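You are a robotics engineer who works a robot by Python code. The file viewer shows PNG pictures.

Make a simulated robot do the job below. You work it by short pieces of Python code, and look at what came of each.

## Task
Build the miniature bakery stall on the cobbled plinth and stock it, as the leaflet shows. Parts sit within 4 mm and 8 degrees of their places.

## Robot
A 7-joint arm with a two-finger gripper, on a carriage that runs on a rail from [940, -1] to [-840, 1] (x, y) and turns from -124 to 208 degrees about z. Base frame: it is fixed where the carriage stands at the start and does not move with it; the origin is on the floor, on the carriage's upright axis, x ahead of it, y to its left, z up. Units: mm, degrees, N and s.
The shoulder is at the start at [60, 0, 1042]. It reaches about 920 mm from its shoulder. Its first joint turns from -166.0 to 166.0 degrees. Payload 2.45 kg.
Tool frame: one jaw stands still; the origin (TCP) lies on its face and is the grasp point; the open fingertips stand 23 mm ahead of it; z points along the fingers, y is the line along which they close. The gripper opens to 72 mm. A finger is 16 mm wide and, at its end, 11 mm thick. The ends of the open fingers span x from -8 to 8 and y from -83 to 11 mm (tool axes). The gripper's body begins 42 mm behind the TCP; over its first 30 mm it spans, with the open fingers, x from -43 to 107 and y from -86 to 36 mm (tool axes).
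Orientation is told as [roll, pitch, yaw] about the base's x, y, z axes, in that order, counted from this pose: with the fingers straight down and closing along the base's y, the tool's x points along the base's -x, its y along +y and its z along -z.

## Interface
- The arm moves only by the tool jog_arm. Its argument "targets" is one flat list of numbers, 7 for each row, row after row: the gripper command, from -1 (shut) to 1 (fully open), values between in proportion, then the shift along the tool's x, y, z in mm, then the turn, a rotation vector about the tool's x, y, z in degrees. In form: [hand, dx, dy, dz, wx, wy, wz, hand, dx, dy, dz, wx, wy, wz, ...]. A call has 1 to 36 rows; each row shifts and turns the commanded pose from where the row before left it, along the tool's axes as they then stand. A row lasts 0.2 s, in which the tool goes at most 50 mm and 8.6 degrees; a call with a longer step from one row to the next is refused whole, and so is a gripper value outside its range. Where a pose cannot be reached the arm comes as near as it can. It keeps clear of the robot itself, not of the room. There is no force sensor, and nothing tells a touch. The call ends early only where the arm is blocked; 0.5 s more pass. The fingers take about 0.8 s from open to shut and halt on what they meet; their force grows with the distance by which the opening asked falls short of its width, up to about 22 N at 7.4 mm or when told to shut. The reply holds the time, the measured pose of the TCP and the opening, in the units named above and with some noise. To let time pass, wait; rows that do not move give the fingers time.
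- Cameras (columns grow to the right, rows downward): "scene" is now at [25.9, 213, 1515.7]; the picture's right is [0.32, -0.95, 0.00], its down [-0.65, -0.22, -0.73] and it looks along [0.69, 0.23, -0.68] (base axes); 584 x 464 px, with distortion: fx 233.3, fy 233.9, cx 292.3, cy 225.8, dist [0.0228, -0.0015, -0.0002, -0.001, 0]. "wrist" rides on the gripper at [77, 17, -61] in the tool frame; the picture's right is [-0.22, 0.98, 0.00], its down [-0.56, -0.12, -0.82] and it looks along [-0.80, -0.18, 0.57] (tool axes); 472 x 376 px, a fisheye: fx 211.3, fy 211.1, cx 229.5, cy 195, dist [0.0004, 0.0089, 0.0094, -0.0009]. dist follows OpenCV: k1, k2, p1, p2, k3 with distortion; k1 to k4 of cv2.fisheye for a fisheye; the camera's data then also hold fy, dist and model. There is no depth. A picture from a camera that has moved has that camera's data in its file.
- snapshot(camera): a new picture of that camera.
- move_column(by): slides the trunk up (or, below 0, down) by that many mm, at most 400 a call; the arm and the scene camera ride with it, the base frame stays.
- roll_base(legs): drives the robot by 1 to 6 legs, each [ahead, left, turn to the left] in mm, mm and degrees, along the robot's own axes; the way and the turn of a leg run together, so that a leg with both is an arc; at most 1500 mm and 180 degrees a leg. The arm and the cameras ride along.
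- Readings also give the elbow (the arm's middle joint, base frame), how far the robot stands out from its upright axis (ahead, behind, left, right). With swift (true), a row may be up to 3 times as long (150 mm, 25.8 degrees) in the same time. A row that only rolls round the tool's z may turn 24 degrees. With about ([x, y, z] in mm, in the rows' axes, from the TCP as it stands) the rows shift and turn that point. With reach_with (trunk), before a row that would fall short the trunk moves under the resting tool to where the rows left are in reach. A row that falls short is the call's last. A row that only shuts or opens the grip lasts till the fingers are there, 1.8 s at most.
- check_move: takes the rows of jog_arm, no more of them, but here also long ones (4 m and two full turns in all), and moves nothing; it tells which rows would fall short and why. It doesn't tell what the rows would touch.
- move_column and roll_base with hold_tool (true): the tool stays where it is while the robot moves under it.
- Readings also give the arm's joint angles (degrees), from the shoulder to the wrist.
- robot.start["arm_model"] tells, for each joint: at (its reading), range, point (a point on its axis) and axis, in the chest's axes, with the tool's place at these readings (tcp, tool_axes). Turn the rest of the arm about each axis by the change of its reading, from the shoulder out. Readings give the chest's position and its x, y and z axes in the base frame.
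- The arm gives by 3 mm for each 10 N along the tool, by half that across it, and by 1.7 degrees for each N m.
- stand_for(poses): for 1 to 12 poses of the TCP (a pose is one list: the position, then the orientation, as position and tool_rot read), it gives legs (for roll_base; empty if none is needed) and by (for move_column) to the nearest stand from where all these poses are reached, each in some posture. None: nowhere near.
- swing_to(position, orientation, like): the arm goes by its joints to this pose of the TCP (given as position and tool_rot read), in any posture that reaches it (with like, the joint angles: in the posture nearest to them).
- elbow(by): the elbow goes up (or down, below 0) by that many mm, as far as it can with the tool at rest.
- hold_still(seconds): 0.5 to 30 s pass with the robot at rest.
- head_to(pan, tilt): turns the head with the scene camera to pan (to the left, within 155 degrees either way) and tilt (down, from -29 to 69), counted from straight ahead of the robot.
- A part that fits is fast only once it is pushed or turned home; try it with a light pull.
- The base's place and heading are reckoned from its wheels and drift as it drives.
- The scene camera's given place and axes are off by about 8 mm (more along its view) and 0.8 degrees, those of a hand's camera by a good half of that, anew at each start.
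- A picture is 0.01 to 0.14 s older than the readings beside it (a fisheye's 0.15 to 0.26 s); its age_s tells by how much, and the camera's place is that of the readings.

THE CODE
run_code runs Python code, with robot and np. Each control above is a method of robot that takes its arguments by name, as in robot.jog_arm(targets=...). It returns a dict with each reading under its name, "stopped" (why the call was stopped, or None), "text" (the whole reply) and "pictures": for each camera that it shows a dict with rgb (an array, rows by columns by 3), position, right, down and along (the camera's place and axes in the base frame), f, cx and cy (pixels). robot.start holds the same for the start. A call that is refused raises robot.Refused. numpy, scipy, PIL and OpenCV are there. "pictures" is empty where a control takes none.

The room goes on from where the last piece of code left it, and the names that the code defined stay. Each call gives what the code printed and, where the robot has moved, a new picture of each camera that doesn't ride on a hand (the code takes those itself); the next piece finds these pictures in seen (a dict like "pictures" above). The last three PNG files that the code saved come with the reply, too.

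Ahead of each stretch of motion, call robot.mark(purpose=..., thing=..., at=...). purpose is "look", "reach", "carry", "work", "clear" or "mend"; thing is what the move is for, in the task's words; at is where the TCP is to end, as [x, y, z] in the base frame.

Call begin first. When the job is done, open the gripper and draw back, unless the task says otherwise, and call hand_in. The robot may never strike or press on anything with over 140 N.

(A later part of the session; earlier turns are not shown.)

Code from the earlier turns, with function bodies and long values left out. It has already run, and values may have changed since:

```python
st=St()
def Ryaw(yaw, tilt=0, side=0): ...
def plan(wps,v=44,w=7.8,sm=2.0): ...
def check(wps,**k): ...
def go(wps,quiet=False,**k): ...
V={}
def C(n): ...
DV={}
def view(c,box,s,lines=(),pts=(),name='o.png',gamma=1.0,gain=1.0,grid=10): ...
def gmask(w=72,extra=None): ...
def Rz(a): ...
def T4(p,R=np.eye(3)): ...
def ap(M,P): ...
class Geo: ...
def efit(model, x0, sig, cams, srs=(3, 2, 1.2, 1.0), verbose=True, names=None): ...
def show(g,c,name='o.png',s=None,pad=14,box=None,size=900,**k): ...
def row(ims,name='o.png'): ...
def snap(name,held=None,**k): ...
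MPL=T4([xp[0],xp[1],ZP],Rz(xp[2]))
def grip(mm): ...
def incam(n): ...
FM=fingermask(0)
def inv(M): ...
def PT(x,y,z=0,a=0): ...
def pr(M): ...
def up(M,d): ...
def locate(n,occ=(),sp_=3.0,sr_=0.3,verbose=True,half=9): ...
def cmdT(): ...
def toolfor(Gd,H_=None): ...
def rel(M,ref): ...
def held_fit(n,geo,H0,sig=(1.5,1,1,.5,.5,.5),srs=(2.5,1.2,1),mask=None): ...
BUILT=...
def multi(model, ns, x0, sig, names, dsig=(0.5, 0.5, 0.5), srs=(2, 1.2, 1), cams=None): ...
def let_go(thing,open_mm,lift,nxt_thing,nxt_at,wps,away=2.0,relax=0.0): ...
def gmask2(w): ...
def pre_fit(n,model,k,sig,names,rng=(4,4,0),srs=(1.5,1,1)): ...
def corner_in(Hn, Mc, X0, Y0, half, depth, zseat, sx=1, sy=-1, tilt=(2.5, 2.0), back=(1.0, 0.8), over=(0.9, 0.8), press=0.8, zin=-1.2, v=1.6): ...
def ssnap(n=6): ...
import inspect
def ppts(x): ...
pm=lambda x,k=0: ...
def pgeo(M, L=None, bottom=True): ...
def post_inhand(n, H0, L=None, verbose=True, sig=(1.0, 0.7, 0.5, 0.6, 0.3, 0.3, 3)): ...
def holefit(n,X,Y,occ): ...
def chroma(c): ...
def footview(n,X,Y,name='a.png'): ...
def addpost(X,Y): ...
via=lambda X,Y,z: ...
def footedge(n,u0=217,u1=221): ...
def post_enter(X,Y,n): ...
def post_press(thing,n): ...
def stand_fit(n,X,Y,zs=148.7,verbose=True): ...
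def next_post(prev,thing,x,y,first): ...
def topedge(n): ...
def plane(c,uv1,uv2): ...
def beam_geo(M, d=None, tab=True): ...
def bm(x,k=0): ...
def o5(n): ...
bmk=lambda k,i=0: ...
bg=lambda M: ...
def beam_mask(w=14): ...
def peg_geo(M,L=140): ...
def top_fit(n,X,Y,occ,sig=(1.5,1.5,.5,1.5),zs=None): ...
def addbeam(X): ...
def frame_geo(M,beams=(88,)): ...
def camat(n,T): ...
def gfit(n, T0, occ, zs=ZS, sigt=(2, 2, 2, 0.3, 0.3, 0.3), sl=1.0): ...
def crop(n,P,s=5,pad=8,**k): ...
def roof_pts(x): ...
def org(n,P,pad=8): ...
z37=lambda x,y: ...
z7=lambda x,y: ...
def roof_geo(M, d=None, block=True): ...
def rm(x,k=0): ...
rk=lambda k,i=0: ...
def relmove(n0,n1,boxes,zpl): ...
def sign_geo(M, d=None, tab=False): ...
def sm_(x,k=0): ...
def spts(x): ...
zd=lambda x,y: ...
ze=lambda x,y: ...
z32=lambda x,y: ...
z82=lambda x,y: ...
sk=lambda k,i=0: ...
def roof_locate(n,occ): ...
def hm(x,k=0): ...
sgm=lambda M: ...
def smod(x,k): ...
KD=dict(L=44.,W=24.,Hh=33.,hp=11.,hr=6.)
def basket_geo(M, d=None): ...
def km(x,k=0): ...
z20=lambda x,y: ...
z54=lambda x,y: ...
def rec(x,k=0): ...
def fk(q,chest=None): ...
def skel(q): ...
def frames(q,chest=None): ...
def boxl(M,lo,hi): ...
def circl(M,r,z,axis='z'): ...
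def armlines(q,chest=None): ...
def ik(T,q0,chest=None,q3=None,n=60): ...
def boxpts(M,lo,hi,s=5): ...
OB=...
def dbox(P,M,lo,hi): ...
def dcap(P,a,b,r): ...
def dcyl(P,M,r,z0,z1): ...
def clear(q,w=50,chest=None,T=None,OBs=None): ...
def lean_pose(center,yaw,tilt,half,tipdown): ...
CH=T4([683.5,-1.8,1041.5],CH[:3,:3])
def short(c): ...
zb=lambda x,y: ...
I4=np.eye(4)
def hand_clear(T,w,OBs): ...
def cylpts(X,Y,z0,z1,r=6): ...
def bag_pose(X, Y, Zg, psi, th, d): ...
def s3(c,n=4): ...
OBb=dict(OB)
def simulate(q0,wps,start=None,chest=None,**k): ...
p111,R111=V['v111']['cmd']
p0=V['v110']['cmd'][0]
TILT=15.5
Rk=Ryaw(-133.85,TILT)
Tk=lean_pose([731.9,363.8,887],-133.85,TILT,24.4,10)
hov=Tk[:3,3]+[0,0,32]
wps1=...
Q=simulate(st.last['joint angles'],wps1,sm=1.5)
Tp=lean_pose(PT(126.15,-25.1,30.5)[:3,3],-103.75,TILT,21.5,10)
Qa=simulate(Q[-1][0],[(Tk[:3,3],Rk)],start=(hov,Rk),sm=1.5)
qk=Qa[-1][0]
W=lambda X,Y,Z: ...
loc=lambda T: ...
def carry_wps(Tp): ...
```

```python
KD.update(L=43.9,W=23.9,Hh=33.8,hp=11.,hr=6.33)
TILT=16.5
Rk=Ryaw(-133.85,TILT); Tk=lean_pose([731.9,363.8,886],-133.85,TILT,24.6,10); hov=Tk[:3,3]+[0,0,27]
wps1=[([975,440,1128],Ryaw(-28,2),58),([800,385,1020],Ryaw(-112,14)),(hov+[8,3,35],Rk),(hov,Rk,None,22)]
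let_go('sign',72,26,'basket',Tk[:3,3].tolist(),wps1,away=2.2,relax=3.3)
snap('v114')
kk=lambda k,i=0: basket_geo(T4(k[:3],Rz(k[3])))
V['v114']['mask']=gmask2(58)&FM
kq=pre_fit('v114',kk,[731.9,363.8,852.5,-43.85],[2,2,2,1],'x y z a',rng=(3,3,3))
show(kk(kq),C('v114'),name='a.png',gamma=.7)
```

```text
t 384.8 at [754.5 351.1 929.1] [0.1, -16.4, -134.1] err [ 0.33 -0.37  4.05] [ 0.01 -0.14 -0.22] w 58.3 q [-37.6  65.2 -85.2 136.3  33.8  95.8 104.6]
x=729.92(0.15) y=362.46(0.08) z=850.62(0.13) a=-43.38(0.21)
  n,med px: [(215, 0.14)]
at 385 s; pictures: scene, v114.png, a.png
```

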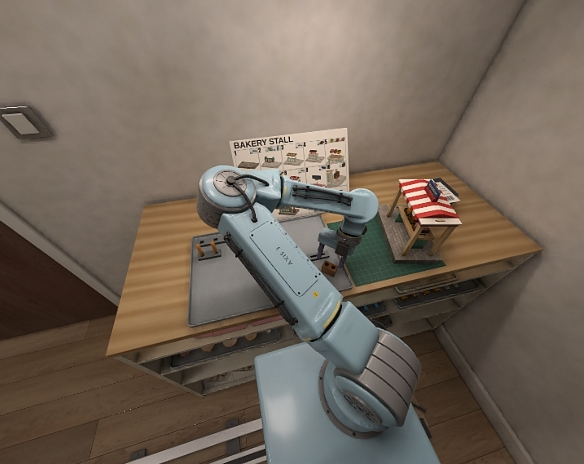

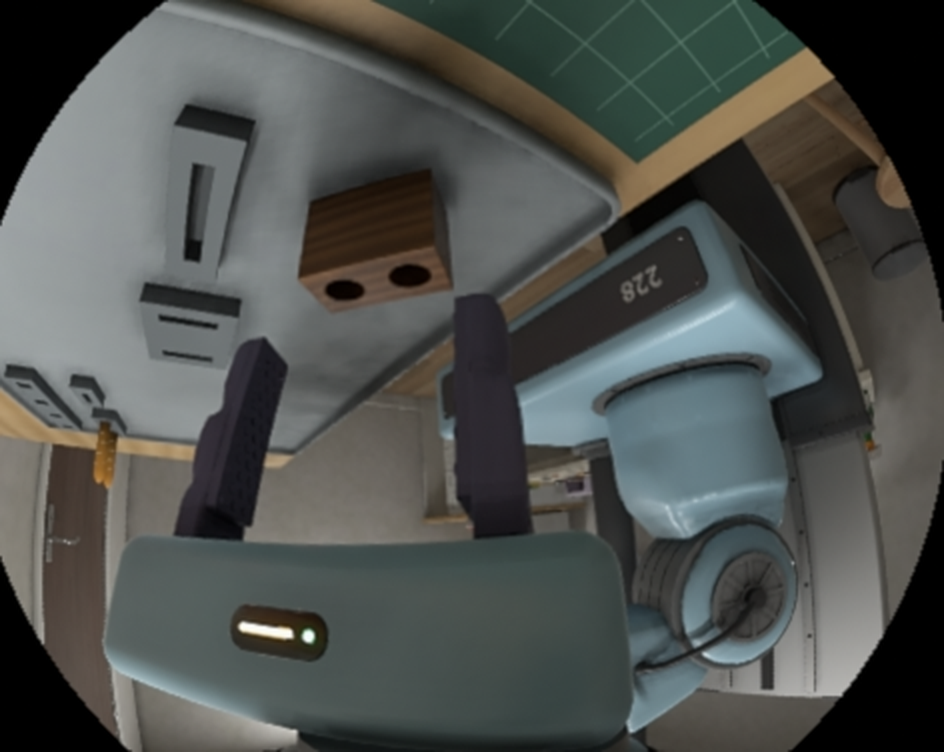

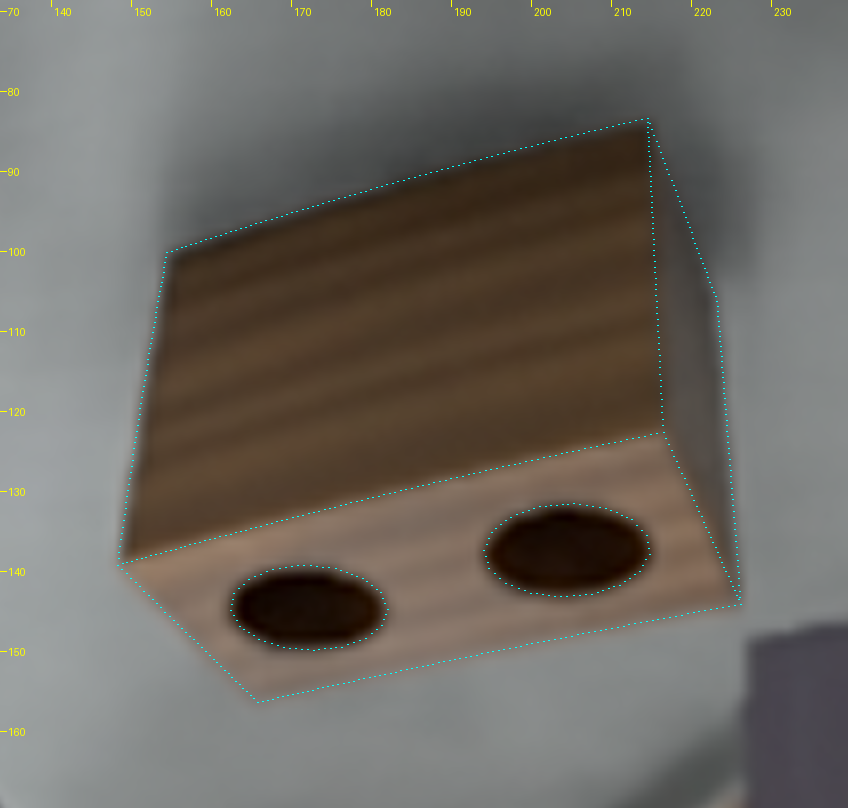

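```python
Tk=lean_pose([kq[0],kq[1],kq[2]+33.8],kq[3]-90,TILT,22+1.2,11); p,R=pr(Tk); e0=st.m['p'][2]-st.p[2]
go([(p+[0,0,15]+R[:,1]*1.4,R),(p+[0,0,5]+R[:,1]*1.0,R,None,9),(p,R,None,6)],sm=1.5)
assert st.m['p'][2]-p[2]-e0<2.8
grip(0); snap('v115',save=False); assert abs(st.m['w']-43)<2.5
Hk0=inv(cmdT())@T4(kq[:3]+R[:,1]*(1.2+0.55),Rz(kq[3])); print(Hk0)
mk=gmask2(43)&FM
H=held_fit('v115',basket_geo,Hk0,sig=(1.5,.5,1,.5,1,.7),mask=mk); print(H)
show(basket_geo(H),incam('v115'),name='a.png',gamma=.7)
Sx=ssnap(8); view(Sx,(190,150,470,300),4,name='b.png',lines=armlines(st.last['joint angles']))
```

```text
t 386.4 at [751.1 350.5 898.9] [0.1, -16.3, -133.4] err [-0.17 -0.78  3.42] [ 0.08 -0.21  0.01] w 58.3 q [-36.8  68.6 -81.6 137.2  39.1  94.8 102.5]
t 387.5 at [751.1 350.5 899.1] [0.1, -16.3, -133.4] err [-0.17 -0.78  3.62] [ 0.08 -0.21  0.01] w 43.2 q [-36.8  68.6 -81.6 137.2  39.1  94.8 102.5]
[[  0.     0.96  -0.28   6.48]
 [  1.    -0.     0.   -21.45]
 [ -0.    -0.28  -0.96  44.86]
 [  0.     0.     0.     1.  ]]
dx=0.67(0.13) dy=-0.35(0.10) dz=-0.86(0.17) rx=0.30(0.18) ry=-0.28(0.24) rz=-0.07(0.23)
  n,med px: [(158, 0.16)]
[[  0.     0.96  -0.28   7.14]
 [  1.     0.     0.01 -21.8 ]
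 [  0.01  -0.28  -0.96  44.01]
 [  0.     0.     0.     1.  ]]
at 388 s; pictures: scene, a.png, b.png
```

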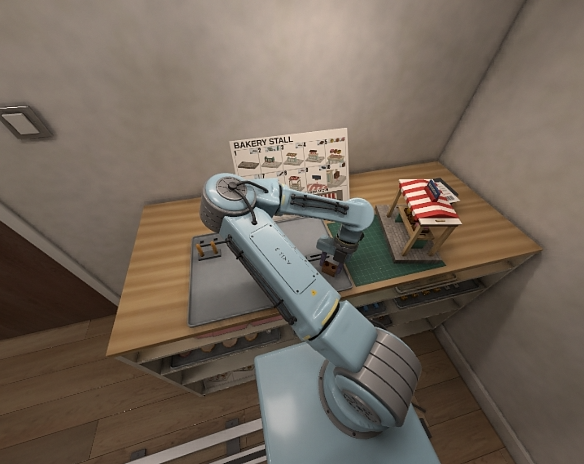

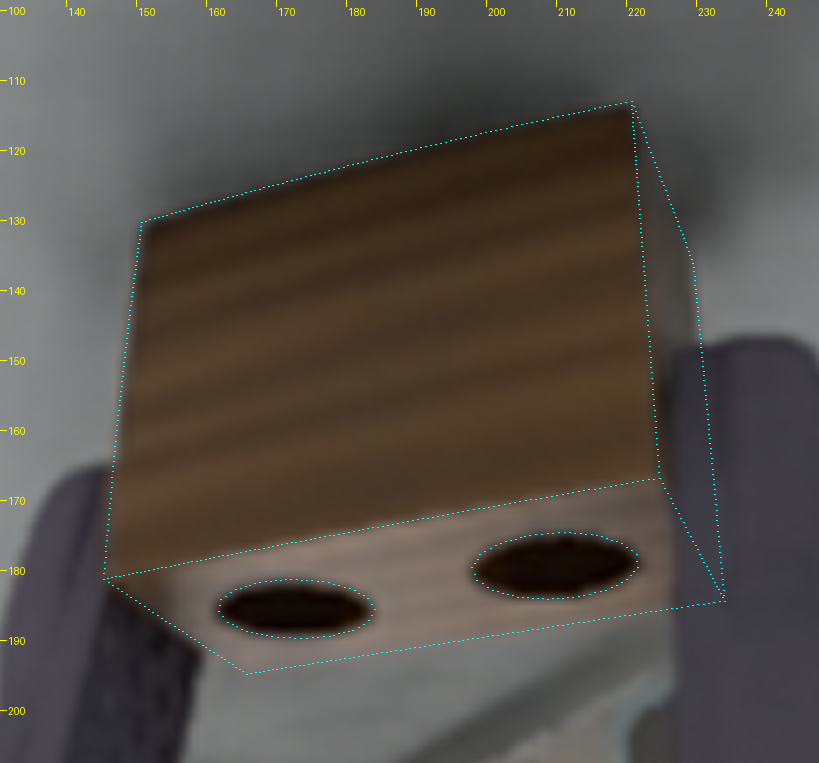

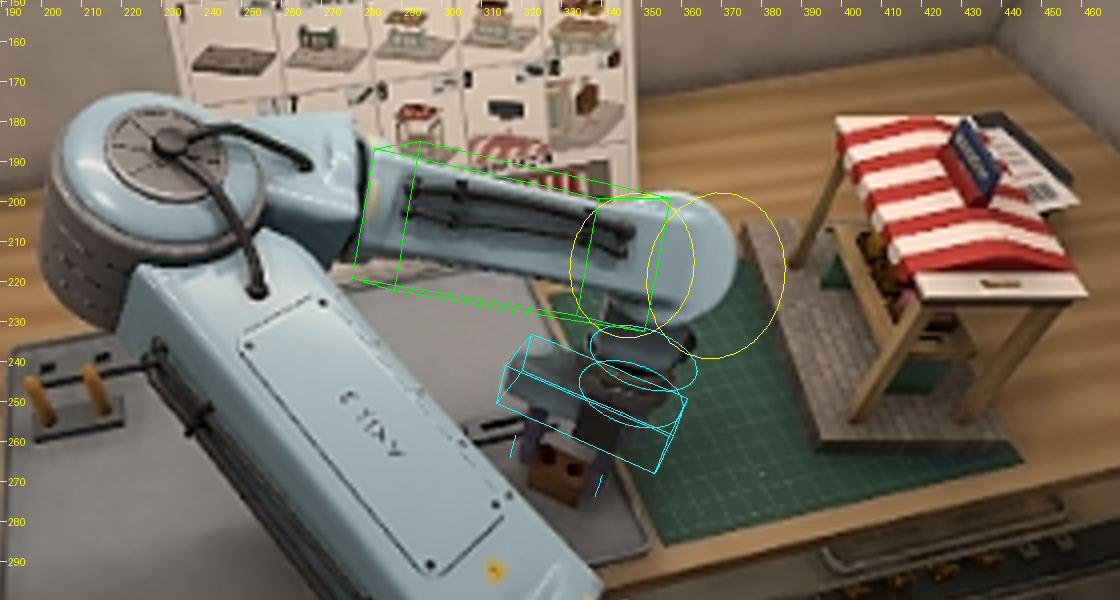

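```python
src=inspect.getsource(hand_clear).replace("[-44,-20,-112],[-20,20,-55]","[-43,-22,-112],[-20,22,-42]"); exec(src)
H=Hk0.copy(); H[:3,3]=[6.8,-21.55,44.4]
GOAL=PT(126.15,-25.1,-3.5,-90); OFF=np.eye(4)
Tp=toolfor(GOAL); Rp_=Tp[:3,:3]; p0=st.p.copy(); print(loc(Tp))
wps2=[(p0+[0,0,14],None,None,12),(p0+[8,14,60],None,None,28),(W(55,180,112),Ryaw(-114,TILT)),(W(158,105,100),Rp_),(W(162,15,86),Rp_,None,36),(Tp[:3,3]+[0,0,26]+MPL[:3,0]*9,Rp_,None,24),(Tp[:3,3]+[0,0,9],Rp_,None,10)]
Q2=simulate(st.last['joint angles'],wps2+[(Tp[:3,3]-[0,0,1],None,None,10)],sm=2)
bk=lambda T:min(dbox(OB[k],T@H,[-22,-12,0],[22,12,34]) for k in ('posts','counter','printer','roof'))
for q,T,e in Q2[4:]: print(' ',loc(T).round(0),q.round(0),round(e,1),short(clear(q,44,T=T,OBs={k:OB[k] for k in OB if k not in ('plinth','printer')})),'|',s3(hand_clear(T,44,{'p':OB['printer']}),1),'| basket %.0f z %.0f'%(bk(T),loc(T@H)[2]))
```

```text
[132.24 -46.65  41.  ]
  [-91. 247.  90.] [-33.  62. -84. 124.  26.  99. 107.] 0.0 cam:97/roof l6:132/roof hous:137/roof | cam:306.8/p | basket 194 z 46
  [-52. 229.  96.] [-28.  62. -82. 115.  24. 100. 106.] 0.0 cam:87/roof l6:118/roof hous:121/roof | cam:281.9/p | basket 180 z 52
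  [-13. 211. 102.] [-23.  62. -79. 106.  21. 102. 105.] 0.0 cam:79/roof hous:105/roof l6:106/roof | cam:261.9/p | basket 161 z 57
  [ 27. 193. 108.] [-17.  62. -76.  97.  19. 105. 105.] 0.0 cam:77/roof hous:90/roof flange:94/roof | cam:243.1/p | basket 143 z 63
  [ 64. 172. 110.] [-12.  63. -73.  87.  16. 107. 104.] 0.0 cam:60/leaflet hous:74/roof flange:76/roof | cam:221.5/p | basket 121 z 65
  [100. 147. 107.] [ -5.  65. -70.  76.  14. 110. 102.] 0.0 cam:43/leaflet hous:55/roof flange:58/roof | cam:196.8/p | basket 97 z 62
  [134. 121. 103.] [  2.  68. -67.  64.  11. 114. 101.] 0.0 hous:37/roof conn:42/roof flange:53/roof | cam:176.6/p | basket 75 z 58
  [155.  92.  98.] [  8.  70. -65.  53.   9. 118. 100.] 0.0 conn:27/roof hous:44/roof fing:52/posts | cam:153.9/p | basket 60 z 53
  [160.  57.  93.] [ 14.  72. -64.  47.   8. 120.  99.] 0.0 conn:31/roof flange:48/roof fing:51/posts | cam:122.6/p | basket 49 z 48
  [160.  24.  87.] [ 19.  74. -63.  41.   7. 122.  98.] 0.0 conn:33/roof flange:47/roof fing:53/posts | cam:92.3/p | basket 48 z 42
  [156.  -2.  81.] [ 22.  75. -63.  38.   7. 122.  97.] 0.0 conn:30/roof flange:42/roof fing:47/posts | cam:68.2/p | basket 44 z 36
  [149. -24.  74.] [ 24.  76. -63.  37.   7. 122.  96.] 0.0 conn:24/posts flange:35/roof fing:40/posts | cam:48.5/p | basket 39 z 29
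  [142. -41.  67.] [ 26.  76. -63.  37.   8. 120.  95.] 0.0 conn:17/posts flange:29/roof fore:29/roof | cam:34.4/p | basket 30 z 22
  [137. -47.  59.] [ 26.  77. -63.  39.   9. 118.  95.] 0.0 conn:12/posts fore:22/roof flange:26/roof | cam:24.3/p | basket 25 z 14
  [133. -47.  50.] [ 25.  77. -63.  41.  10. 116.  95.] 0.0 conn:8/posts fore:16/roof l6:21/roof | cam:14.7/p | basket 21 z 5
  [132. -47.  42.] [ 25.  77. -63.  42.  11. 114.  96.] 0.0 conn:7/posts fore:11/roof l6:19/roof | cam:7.5/p | basket 20 z -2
  [132. -47.  40.] [ 25.  77. -63.  42.  11. 114.  96.] 0.0 conn:7/posts fore:10/roof l6:19/roof | cam:5.2/p | basket 20 z -4
at 388 s; pictures: none, as the robot has not moved
```

```python
robot.mark(purpose='carry',thing='basket',at=Tp[:3,3].tolist())
go(wps2,sm=2)
snap('v116'); assert st.m['w']>40
V['v116']['mask']=gmask(44); DV['v116']=np.r_[0,0,0,0,0,2.]
Tn=locate('v116',basket_geo(up(cmdT(),2)@H).box+BUILT.box,sp_=3)
if Tn is not None: print('part vs goal',rel(Tn@H,GOAL))
```

```text
t 392.5 at [1126.5  547.6  926. ] [0.1, -16.5, -103.9] err [ 0.46 -1.27  4.44] [-0.02 -0.09 -0.12] w 43.2 q [ 24.4  76.  -62.4  43.1  10.  114.9  95.3]
v116 located with 26 med px 0.06 tool-cmd [0.27 1.6  3.77] [-0.09 -0.    0.02] sd [0.4  0.53 0.47]
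part vs goal [-0.1   1.55 12.77 -0.08 -0.02  0.02]
at 393 s; pictures: scene, v116.png
```

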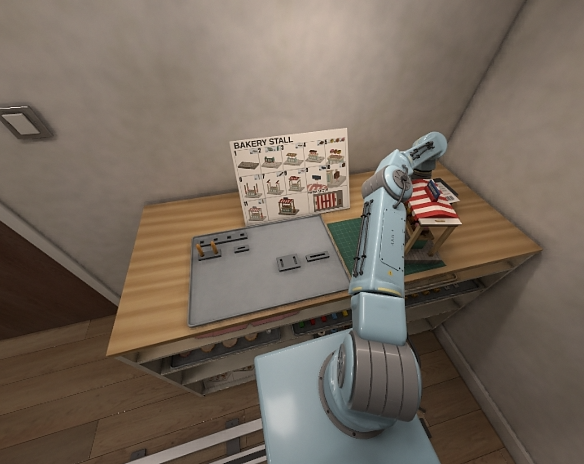

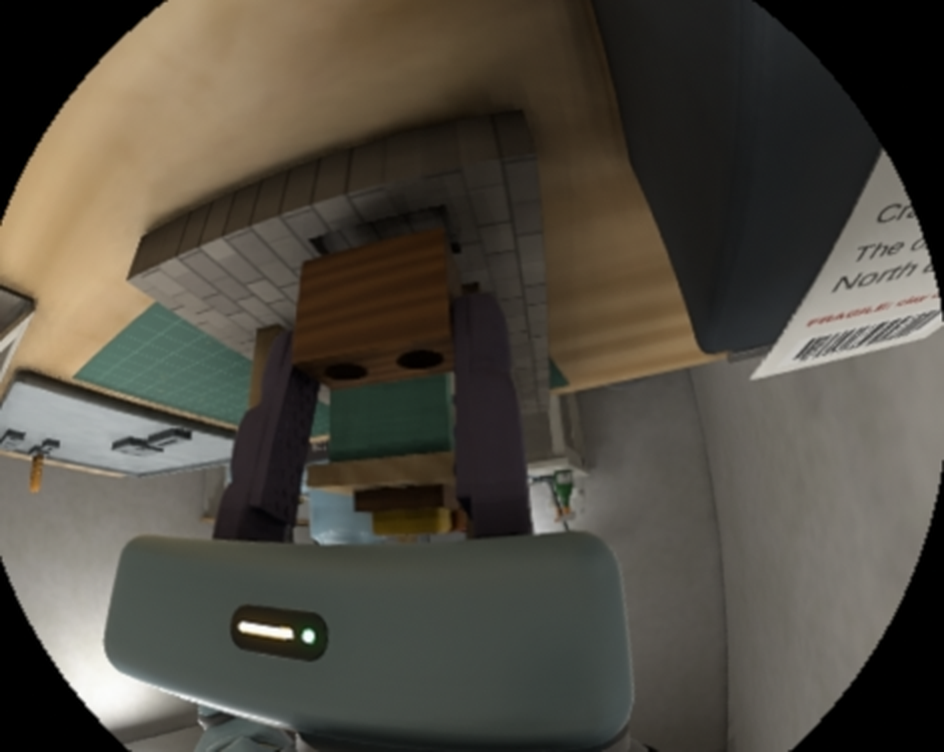

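```python
H2=held_fit('v116',basket_geo,H,sig=(1.5,.2,1,.5,1,.7),mask=mk); print(H2[:3,3],rel(Tn@H2,GOAL))
def recg(x,k=0):
    g=Geo(); g.addrect(PT(126.15+x[0],-25.1+x[1]),0,0,24.9,45.1); g.box+=basket_geo(Tn@H2).box; return g
xr_=efit(recg,[0,0],[1,1],[C('v116')],srs=(1.5,1,1),names='dX dY')
g=recg([0,0]); h=basket_geo(Tn@H2); g.seg+=h.seg
row([show(g,C('v116'),name=None,gamma=.55,box=(140,90,240,195),s=8),view(C('v116'),(140,90,240,195),8,name=None,gamma=.55)],'a.png')
Sx=ssnap(8); view(Sx,(355,115,480,275),6,name='b.png')
```

```text
dx=0.32(0.22) dy=-0.07(0.14) dz=-0.40(0.19) rx=0.10(0.21) ry=-0.48(0.43) rz=-0.06(0.34)
  n,med px: [(131, 0.18)]
[  7.12 -21.62  44.  ] [-0.17  1.97 13.07 -0.57  0.09  0.05]
dX=0.57(0.14) dY=-0.16(0.14)
  n,med px: [(45, 0.23)]
at 393 s; pictures: a.png, b.png
```

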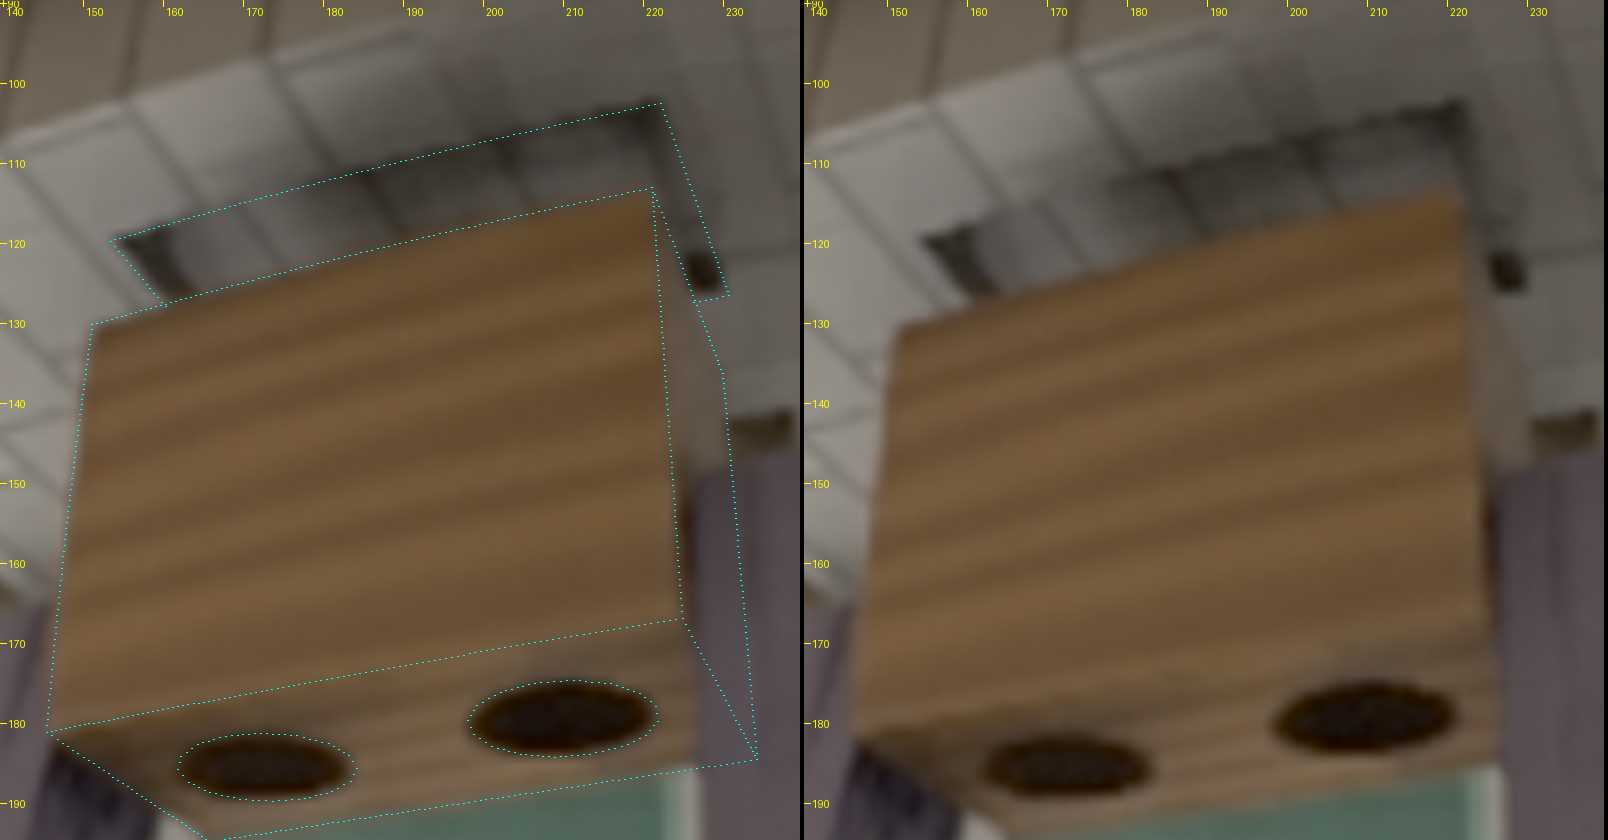

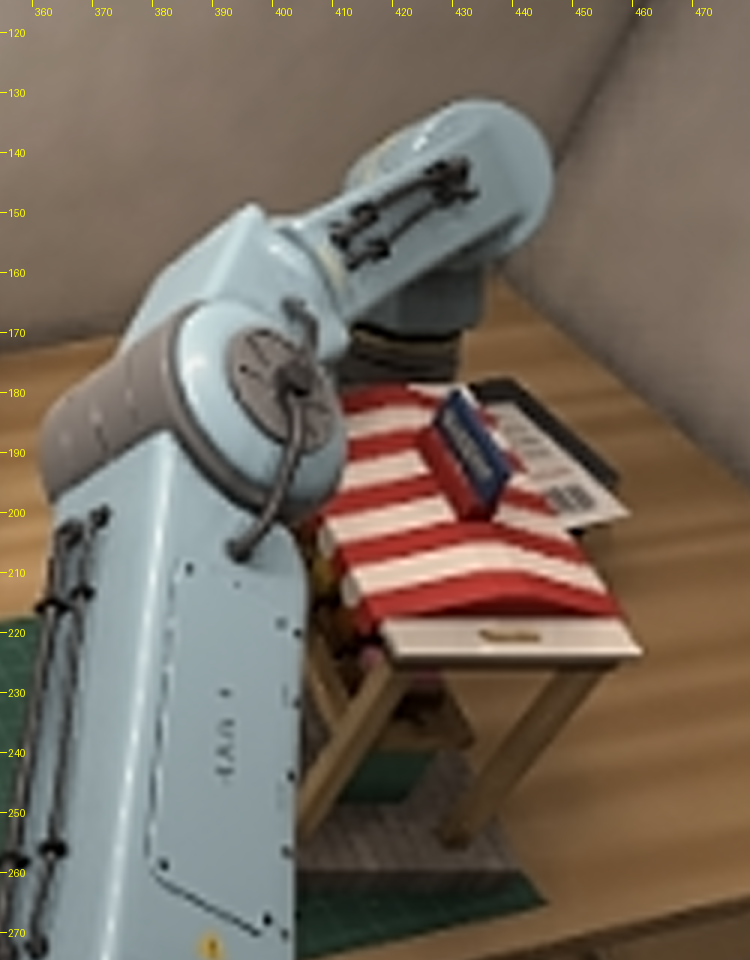

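```python
H=Hk0.copy(); H[:3,3]=[6.9,-21.6,44.3]
Mc=cmdT()@inv(Tn)@PT(126.4,-25.2,0,-90); z0=st.m['p'][2]-st.p[2]
corner_in(H@T4([0,0,33.8]),Mc,0,0,(22,12),33.8,-3.5,sx=-1,sy=-1,tilt=(0.9,2.6),back=(0.4,0.9),over=(0.5,0.9),press=0.6,zin=-1.3,v=1.6)
print('give',st.m['p'][2]-st.p[2]-z0)
snap('v117',save=False); V['v117']['mask']=gmask(44); DV['v117']=np.r_[0,0,0,0,1.,4.]
Tn=locate('v117',basket_geo(up(cmdT(),4)@H).box+BUILT.box,sp_=3); print('part vs goal',rel(Tn@H,GOAL))
H2=held_fit('v117',basket_geo,H,sig=(1.5,.2,1,.5,2,.7),mask=mk); print(H2[:3,3],rel(Tn@H2,GOAL))
g=recg([0,0]); h=basket_geo(Tn@H2); g.seg+=h.seg
row([show(g,C('v117'),name=None,gamma=.55,box=(140,95,240,195),s=8),view(C('v117'),(140,95,240,195),8,name=None,gamma=.55)],'a.png')
```

```text
t 395.2 at [1126.   545.9  912.3] [-0.3, -16.3, -103.8] err [ 0.18 -1.4   4.18] [ 0.18  0.23 -0.12] w 43.2 q [ 24.2  76.7 -61.9  44.4  11.5 112.8  95.7]
give -0.2588845332110168
v117 located with 17 med px 0.02 tool-cmd [0.47 1.21 3.92] [0.02 0.12 0.02] sd [0.62 0.77 0.9 ]
part vs goal [ 0.17 -0.11 -0.41  0.07  0.15  0.  ]
dx=0.30(0.29) dy=-0.03(0.16) dz=-0.36(0.21) rx=0.13(0.24) ry=-0.48(0.55) rz=-0.00(0.37)
  n,med px: [(102, 0.21)]
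[  7.2  -21.63  43.94] [ 0.14  0.28 -0.15 -0.41  0.27 -0.03]
at 396 s; pictures: scene, a.png
```

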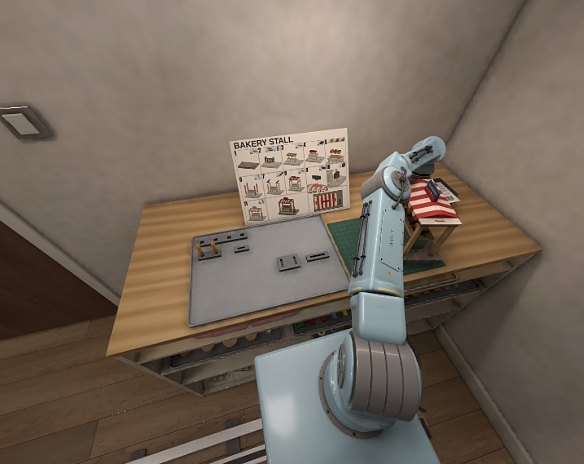

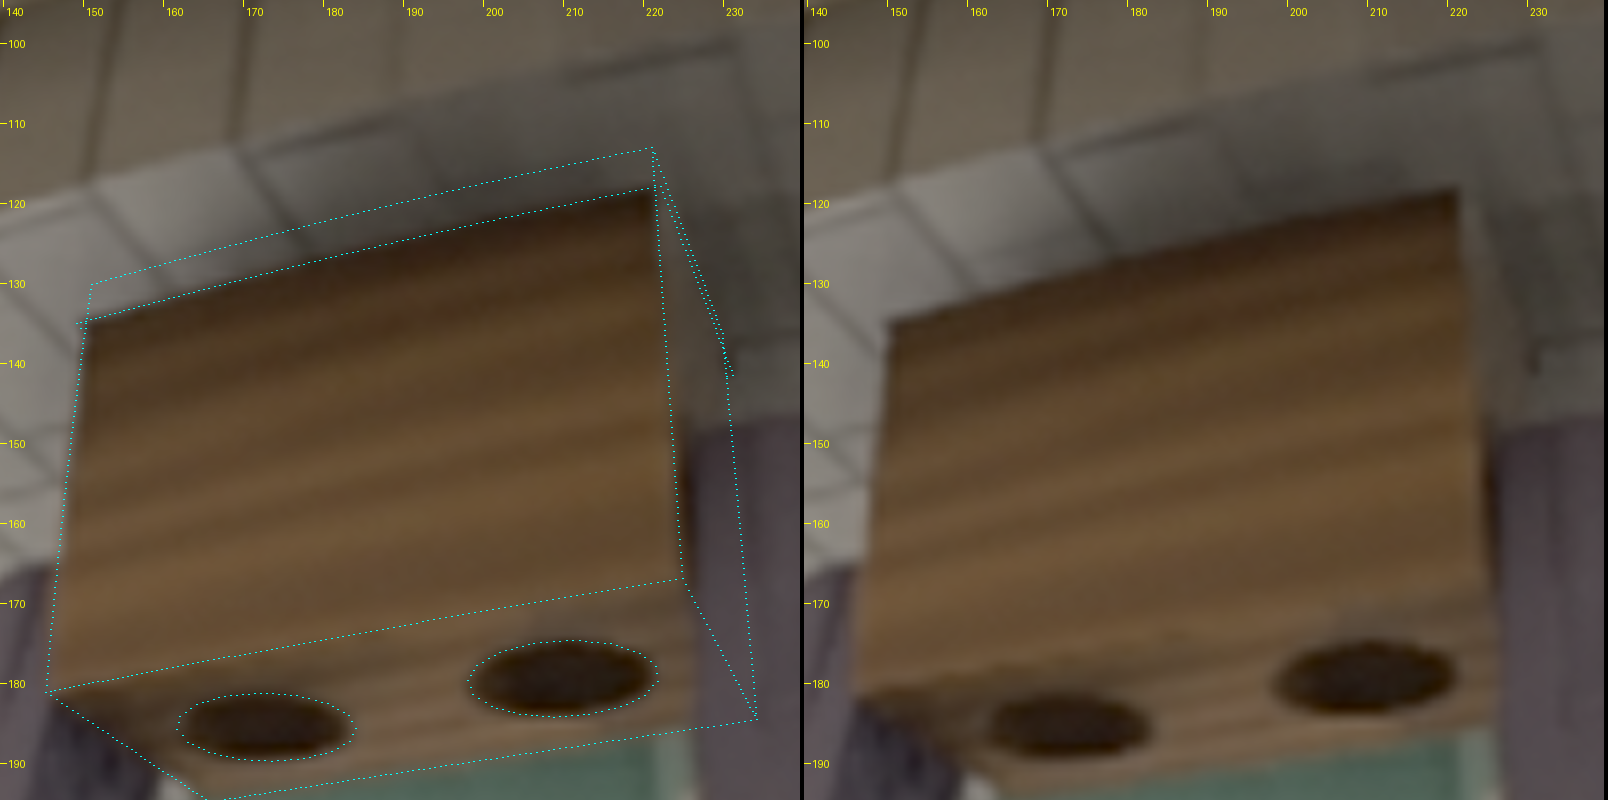

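```python
t=st.p+[0,0,-3.5]; robot.mark(purpose='work',thing='basket',at=t.tolist()); z0=st.m['p'][2]-st.p[2]
go([(t,None,None,1.8)],sm=1)
print('give',st.m['p'][2]-st.p[2]-z0)
snap('v118',save=False); V['v118']['mask']=gmask(44); DV['v118']=np.r_[0,0,0,0,1.,6.5]
Tn=locate('v118',basket_geo(up(cmdT(),6.5)@H).box+BUILT.box,sp_=3); print('part vs goal',rel(Tn@H,GOAL))
H2=held_fit('v118',basket_geo,H,sig=(1.5,.2,1,.5,2,.7),mask=mk); print(H2[:3,3],rel(Tn@H2,GOAL))
row([view(C(n),(140,95,240,195),8,name=None,gamma=.55) for n in ('v117','v118')],'a.png')
```

```text
t 396.4 at [1126.3  544.8  910.9] [-0.2, -16.3, -103.8] err [ 0.48 -2.5   6.28] [ 0.15  0.14 -0.09] w 43.2 q [ 24.2  76.8 -61.9  44.3  11.6 112.6  95.9]
give 2.6000000000000227
v118 located with 17 med px 0.03 tool-cmd [0.57 1.42 6.73] [-0.04  0.13  0.1 ] sd [0.62 0.8  0.91]
part vs goal [ 0.23  0.05 -1.09  0.02  0.14  0.08]
dx=0.32(0.28) dy=-0.01(0.17) dz=-0.37(0.21) rx=0.12(0.24) ry=-0.48(0.56) rz=0.04(0.38)
  n,med px: [(106, 0.19)]
[  7.22 -21.61  43.93] [ 0.21  0.46 -0.82 -0.46  0.25  0.01]
at 397 s; pictures: scene, a.png
```

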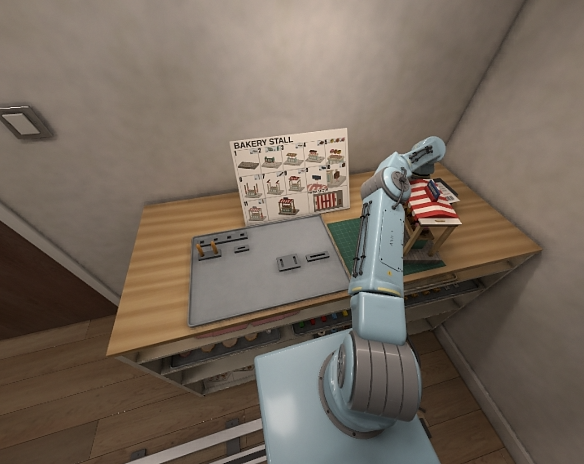

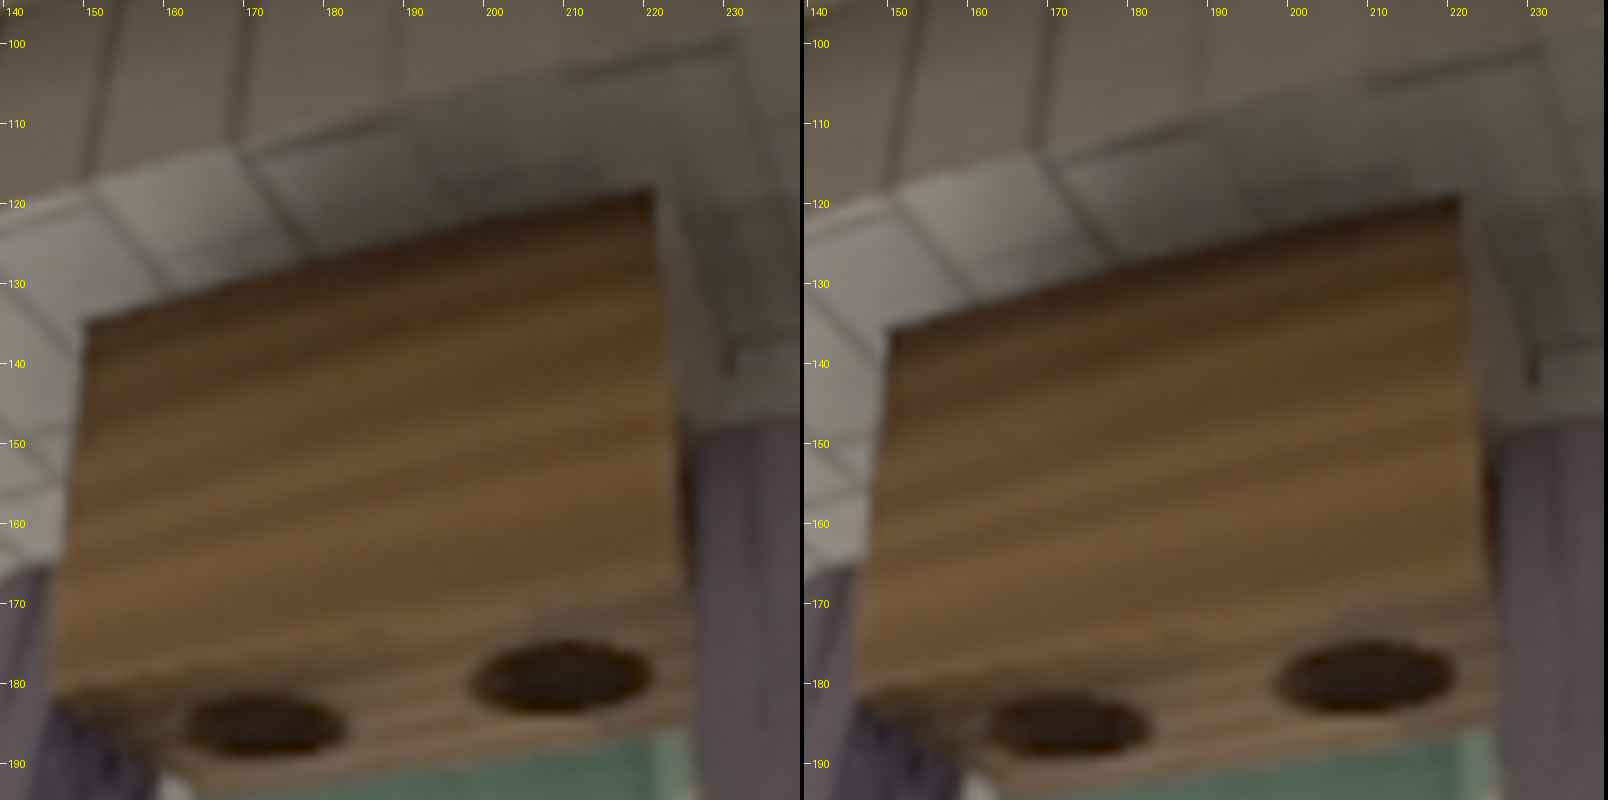

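```python
MBK=PT(126.35,-25.3,-4.1,-90); BASK=basket_geo(MBK); BUILT.box+=BASK.box
def bag_geo(M,cp,z0=0,z1=52,r=5.95,top=True):
    # M: origin at the centre of the foot, z along the baguette; silhouette lines as seen from cp
    g=Geo(); e=ap(inv(M),[cp])[0]; D=np.hypot(e[0],e[1]); a0=np.arctan2(e[1],e[0]); da=np.arccos(r/D)
    for s in (-1,1):
        u=np.array([np.cos(a0+s*da),np.sin(a0+s*da),0])*r; g.addpoly(M,[u+[0,0,z0],u+[0,0,z1]],None,close=False)
    g.box.append((M@T4([0,0,0],Rz(np.degrees(a0))),np.array([-3,-r+.3,0]),np.array([3,r-.3,69.]))); return g
HD=dict(L=70.,W=26.,Hh=9.,sp=44.)
def holder_geo(x,cp,which=(0,1),d=None):
    d=HD if d is None else d; M=T4(x[:3],Rz(x[3])); g=Geo(); g.addbox(M,[-d['L']/2,-d['W']/2,-d['Hh']],[d['L']/2,d['W']/2,0])
    for i in which:
        h=bag_geo(M@T4([(i-.5)*d['sp'],0,-9]),cp,z0=11,z1=50); g.seg+=h.seg; g.box+=h.box
    return g
ns=['v108','v91','v32','v86','v90']
xo=multi(lambda x,k:holder_geo(x,C(ns[k])['position'],d=dict(zip(['L','W','Hh','sp'],x[4:8]))),ns,[364.2,515.5,860.5,0.2,70,26,9,44],[2,2,2,.5,4,3,1,1],'x y z a L W H sp',dsig=(1,1,1),srs=(4,3,2,1.2,1))
HD.update(zip(['L','W','Hh','sp'],xo[4:8]))
show(holder_geo(xo,C('v108')['position']),C('v108'),name='a.png',gamma=.7)
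OBb=dict(OB); OBb['basket']=boxpts(MBK,np.array([-22,-12,0.]),np.array([22,12,34.]),2)
def worst(T,w,OBs,ups=(0,17,34)):
    c=hand_clear(T,w,OBs)
    for u in ups[1:]:
        cc=hand_clear(up(T,u),12,OBs)
        for a in cc:
            if cc[a][0]<c[a][0]: c[a]=cc[a]
    return c
for psi,th in ((47,43),(55,40),(60,36),(55,36),(65,33)):
    T=bag_pose(126.35,-36.3,44,psi,th,3); q,e=ik(T,[10,75,-50,45,0,100,60],q3=-50); print('first',psi,th,q.round(0),round(e,1),s3(worst(T,24,OBb)),short(clear(q,24,T=T,OBs={k:OB[k] for k in ('roof','sign','leaflet')})))
OBc=dict(OBb); OBc['bag']=cylpts(126.35,-36.3,30,72)
for psi,th in ((45,44),(47,43),(48,45)):
    T=bag_pose(126.35,-14.3,44,psi,th,1); q,e=ik(T,[10,75,-50,45,0,100,60],q3=-50); print('second',psi,th,q.round(0),round(e,1),s3(worst(T,20,OBc)),short(clear(q,24,T=T,OBs={k:OB[k] for k in ('roof','sign','leaflet')})))
```

```text
x=364.81(0.19) y=514.64(0.29) z=861.63(0.44) a=0.11(0.06) L=72.08(0.26) W=26.04(0.12) H=10.27(0.08) sp=44.32(0.16) d=-0.25(0.28) d=2.16(0.44) d=1.63(0.32) d=1.15(0.35) d=1.14(0.22) d=0.31(0.85) d=-0.19(0.36) d=1.35(0.23) d=-0.02(0.93) d=0.57(0.28) d=1.12(0.44) d=1.66(0.32)
  n,med px: [(263, 0.11), (177, 0.11), (83, 0.11), (157, 0.44), (177, 0.1)]
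first 47 43 [ 19.  77. -50.  39. -27. 109.  73.] 0.0 hous:0.0/posts fixF:6.4/basket movF:6.5/basket conn:23.2/roof hous:27/roof fore:34/roof conn:38/roof
first 55 40 [ 23.  79. -50.  30. -28. 121.  72.] 0.0 hous:4.7/posts fixF:6.7/basket movF:6.7/basket conn:22.6/roof fore:21/roof hous:28/roof conn:37/roof
first 60 36 [ 25.  79. -50.  28. -26. 124.  74.] 0.0 fixF:7.0/basket movF:7.0/basket hous:7.8/posts conn:19.6/roof fore:17/roof hous:28/roof conn:34/roof
first 55 36 [ 22.  77. -50.  36. -22. 114.  75.] 0.0 hous:1.9/posts fixF:7.0/basket movF:7.0/basket conn:18.4/roof hous:24/roof fore:26/roof conn:32/roof
first 65 33 [ 27.  79. -50.  26. -24. 127.  76.] 0.0 fixF:7.2/basket movF:7.2/basket hous:11.6/posts conn:17.6/roof fore:15/roof hous:28/roof l4:29/roof
second 45 44 [ 15.  75. -50.  44. -26. 105.  75.] 0.0 fixF:3.2/bag hous:5.5/posts movF:8.4/basket conn:24.1/roof hous:33/roof conn:38/roof flange:53/roof
second 47 43 [ 16.  76. -50.  43. -26. 108.  75.] 0.0 fixF:2.6/bag hous:6.8/posts movF:8.5/basket conn:23.8/roof hous:32/roof conn:38/roof fore:50/roof
second 48 45 [ 17.  77. -50.  40. -29. 112.  74.] 0.0 fixF:2.4/bag movF:8.3/basket hous:10.2/posts conn:26.3/roof hous:37/roof conn:41/roof fore:49/roof
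at 397 s; pictures: a.png
```

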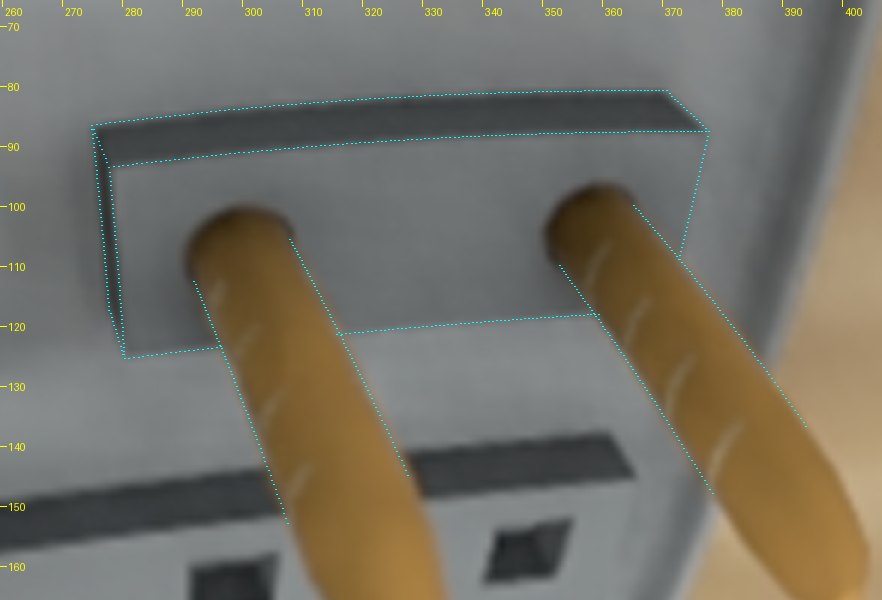

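```python
for psi in (62,68,74,80):
  for th in (25,28,31,34):
    T=bag_pose(126.35,-36.3,44,psi,th,3); q,e=ik(T,[10,75,-50,45,0,100,60],q3=-55); q2,e2=ik(up(T,38),q); print(psi,th,'q4 %d %d q6 %d'%(q[3],q2[3],q2[5]),round(e2,1),s3(worst(T,24,{k:OBb[k] for k in ('roof','posts','printer')},ups=(0,19,38)),3),'|',short(clear(q,24,T=T,OBs={k:OB[k] for k in ('roof','sign')})))
```

```text
62 25 q4 42 39 q6 114 0.0 hous:0.0/roof conn:7.5/roof movF:21.0/posts | hous:17/roof conn:18/roof fore:32/roof
62 28 q4 38 35 q6 119 0.0 hous:1.3/roof conn:10.3/roof movF:21.0/posts | hous:19/roof conn:23/roof fore:28/roof
62 31 q4 34 31 q6 124 0.0 hous:4.8/roof conn:13.7/roof movF:21.1/posts | hous:23/roof fore:23/roof conn:27/roof
62 34 q4 29 25 q6 131 0.0 hous:7.8/roof conn:17.3/roof movF:21.2/posts | fore:17/roof hous:27/roof conn:32/roof
68 25 q4 38 35 q6 121 0.0 hous:5.0/roof conn:8.1/roof movF:22.2/posts | hous:20/roof conn:20/roof fore:28/roof
68 28 q4 33 29 q6 127 0.0 hous:8.5/roof conn:11.5/roof movF:22.3/posts | fore:22/roof hous:25/roof conn:25/roof
68 31 q4 26 21 q6 137 0.0 hous:11.7/roof conn:15.2/roof movF:22.4/posts | fore:14/roof l4:27/roof hous:29/roof
68 34 q4 12 3 q6 157 9.6 hous:15.1/roof conn:18.7/roof movF:22.5/posts | l4:-4/roof fore:-3/roof hous:33/roof
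74 25 q4 33 30 q6 128 0.0 conn:9.3/roof hous:12.5/roof movF:23.2/posts | conn:22/roof fore:25/roof hous:27/roof
74 28 q4 26 21 q6 138 0.0 conn:13.0/roof hous:15.8/roof movF:23.2/posts | fore:16/roof l4:24/roof conn:27/roof
74 31 q4 14 12 q6 144 11.1 conn:16.6/roof hous:19.1/roof movF:23.3/posts | l4:-3/roof fore:1/roof conn:31/roof
74 34 q4 2 3 q6 160 22.0 conn:20.3/roof hous:22.3/roof movF:23.4/posts | l4:-34/roof fore:-16/roof conn:36/roof
80 25 q4 29 24 q6 136 0.0 conn:10.8/roof hous:20.0/roof movF:23.9/posts | fore:21/roof conn:24/roof l4:27/roof
80 28 q4 16 2 q6 159 7.8 conn:14.3/roof hous:23.2/roof movF:24.0/posts | l4:1/roof fore:6/roof conn:29/roof
80 31 q4 3 3 q6 159 23.0 conn:18.1/roof movF:24.0/posts fixF:25.1/posts | l4:-36/roof fore:-15/roof conn:33/roof
80 34 q4 3 3 q6 158 40.7 conn:21.9/roof movF:24.1/posts cam:24.1/printer | l4:-35/roof fore:-18/roof conn:38/roof
at 397 s; pictures: none, as the robot has not moved
```

```python
TH1=27.5; Rg=Ryaw(-30,TH1)
def bag_pick(xy,zfloor,R,d,hg=42,gap=0.): return T4(np.r_[xy,zfloor+hg]-(23-d)*R[:,2]+R[:,1]*(6+gap),R)
Tg1=bag_pick([342.65,515.3],851.5,Rg,3,gap=2.6); hov=Tg1[:3,3]-Rg[:,2]*42
p0=st.p.copy()+[0,0,2.6]; Rc=st.R.copy()
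wps3=[(W(158,5,86),Rc,None,30),(W(156,105,102),Rc),(W(50,180,118),Ryaw(-98,17),28),([700,500,1010],Ryaw(-70,21)),([400,525,1000],Ryaw(-34,TH1)),(hov+[0,0,22],Rg,None,36),(hov,Rg,None,18)]
pre=[(p0+Rc[:,1]*1.3+[0,0,.5],None,None,3),(p0+Rc[:,1]*1.3+[0,0,20]+MPL[:3,0]*6,None,None,20)]
Q3=simulate(st.last['joint angles'],pre+wps3,sm=1.5)
OB['bags']=np.vstack([boxpts(I4,np.array([x-6,509,852.]),np.array([x+6,522,924.]),3) for x in (342.6,386.8)])
OB['basket']=OBb['basket']
for q,T,e in Q3: print(' ',T[:3,3].round(0),q.round(0),round(e,1),short(clear(q,56,T=T,OBs={k:OB[k] for k in OB if k not in ('plinth','printer')})),'|',s3(hand_clear(T,44,{'p':OB['printer']}),1))
```

```text
[1126.  547.  906.] [ 24.  77. -62.  44.  12. 113.  96.] 0.0 fing:0/basket conn:6/posts fore:6/roof | cam:0.3/p
  [1127.  548.  912.] [ 25.  77. -62.  42.  11. 114.  96.] 0.0 fing:1/basket conn:7/posts fore:10/roof | cam:5.7/p
  [1123.  555.  928.] [ 25.  76. -62.  40.   9. 117.  96.] 0.0 fing:2/basket conn:13/posts fore:22/roof | cam:22.9/p
  [1105.  569.  942.] [ 23.  75. -62.  39.   7. 120.  96.] 0.0 fing:19/basket conn:22/posts flange:33/roof | cam:46.8/p
  [1081.  584.  955.] [ 21.  74. -62.  40.   7. 121.  97.] 0.0 conn:29/roof fing:33/basket flange:41/roof | cam:75.3/p
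  [1044.  595.  964.] [ 15.  72. -63.  46.   7. 120.  99.] 0.0 conn:28/roof flange:45/roof fing:48/posts | cam:110.7/p
  [1002.  603.  971.] [  9.  70. -64.  53.   8. 118. 100.] 0.0 conn:25/roof hous:44/roof fing:50/posts | cam:150.4/p
  [965. 591. 977.] [  2.  67. -65.  63.  10. 113. 100.] 0.0 hous:37/roof conn:39/roof cam:50/leaflet | cam:182.5/p
  [933. 563. 982.] [ -5.  63. -67.  76.  11. 106.  98.] 0.0 cam:33/leaflet hous:51/roof conn:60/roof | cam:211.3/p
  [900. 535. 987.] [-12.  60. -69.  86.  12. 101.  97.] 0.0 cam:56/leaflet hous:75/roof flange:82/roof | cam:245.6/p
  [861. 520. 992.] [-18.  58. -70.  93.  12.  98.  95.] 0.0 cam:71/leaflet hous:108/roof conn:117/roof | cam:291.7/p
  [818. 514. 997.] [-25.  56. -71.  97.  11.  96.  94.] 0.0 cam:76/leaflet hous:149/roof l6:152/leaflet | cam:346.5/p
  [ 775.  509. 1002.] [-32.  54. -71. 100.  10.  94.  94.] 0.0 cam:79/leaflet l6:157/leaflet hous:159/leaflet | hous:395.0/p
  [ 732.  504. 1006.] [-38.  53. -71. 101.   8.  93.  93.] 0.0 cam:83/leaflet hous:162/leaflet l6:163/leaflet | hous:437.6/p
  [ 689.  502. 1009.] [-44.  52. -71. 102.   7.  93.  94.] 0.0 cam:85/leaflet hous:163/leaflet l6:166/leaflet | hous:480.3/p
  [ 646.  505. 1008.] [-49.  53. -70. 101.   5.  94.  94.] 0.0 cam:82/leaflet hous:158/leaflet l6:162/leaflet | hous:523.0/p
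  [ 602.  508. 1007.] [-53.  53. -69.  98.   4.  96.  95.] 0.0 cam:79/leaflet hous:153/leaflet l6:159/leaflet | hous:566.4/p
  [ 559.  512. 1005.] [-56.  54. -67.  95.   2.  98.  96.] 0.0 cam:77/leaflet fing:129/bags hous:132/bags | hous:610.4/p
  [ 515.  515. 1004.] [-58.  55. -65.  90.   0. 101.  96.] 0.0 cam:80/leaflet fing:99/bags hous:113/bags | fixF:653.9/p
  [ 472.  519. 1002.] [-60.  57. -63.  85.  -2. 104.  96.] 0.0 fing:75/bags cam:98/bags hous:105/bags | fixF:696.4/p
  [ 428.  523. 1001.] [-61.  58. -60.  78.  -5. 108.  95.] 0.0 fing:61/bags cam:93/bags hous:103/bags | fixF:739.1/p
  [389. 527. 995.] [-61.  61. -58.  71.  -7. 112.  95.] 0.0 fing:47/bags cam:91/bags hous:97/bags | fixF:777.7/p
  [356. 532. 983.] [-60.  64. -56.  64.  -8. 116.  95.] 0.0 fing:37/bags hous:90/bags cam:90/bags | fixF:810.5/p
  [328. 536. 970.] [-59.  67. -55.  57.  -9. 119.  96.] 0.0 fing:25/bags hous:89/bags cam:91/bags | conn:836.6/p
  [322. 537. 954.] [-59.  68. -55.  56.  -8. 118.  97.] 0.0 fing:14/bags hous:78/bags conn:80/bags | conn:841.2/p
  [322. 537. 948.] [-59.  69. -55.  56.  -7. 118.  97.] 0.0 fing:10/bags hous:73/bags conn:74/bags | conn:840.6/p
at 397 s; pictures: none, as the robot has not moved
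```

```python
let_go('basket',54,20,'first baguette',Tg1[:3,3].tolist(),wps3,away=1.3,relax=2.6)
snap('v119')
V['v119']['mask']=gmask2(28)&FM; cp=C('v119')['position']
hk=lambda k,i=0: holder_geo(k,cp)
kh=pre_fit('v119',hk,[364.8,515.3,861,0.1],[2,2,2,.5],'x y z a',rng=(3,3,3))
show(hk(kh),C('v119'),name='a.png',gamma=.7)
```

```text
t 403.9 at [322.4 536.7 953.5] [0.0, -27.4, -30.1] err [ 0.24 -0.36  5.01] [ 0.05  0.09 -0.1 ] w 28.6 q [-59.6  68.9 -56.3  56.9  -5.9 118.3  96.2]
x=366.36(0.25) y=516.20(0.20) z=860.67(0.29) a=-0.12(0.11)
  n,med px: [(209, 0.09)]
at 404 s; pictures: scene, v119.png, a.png
```

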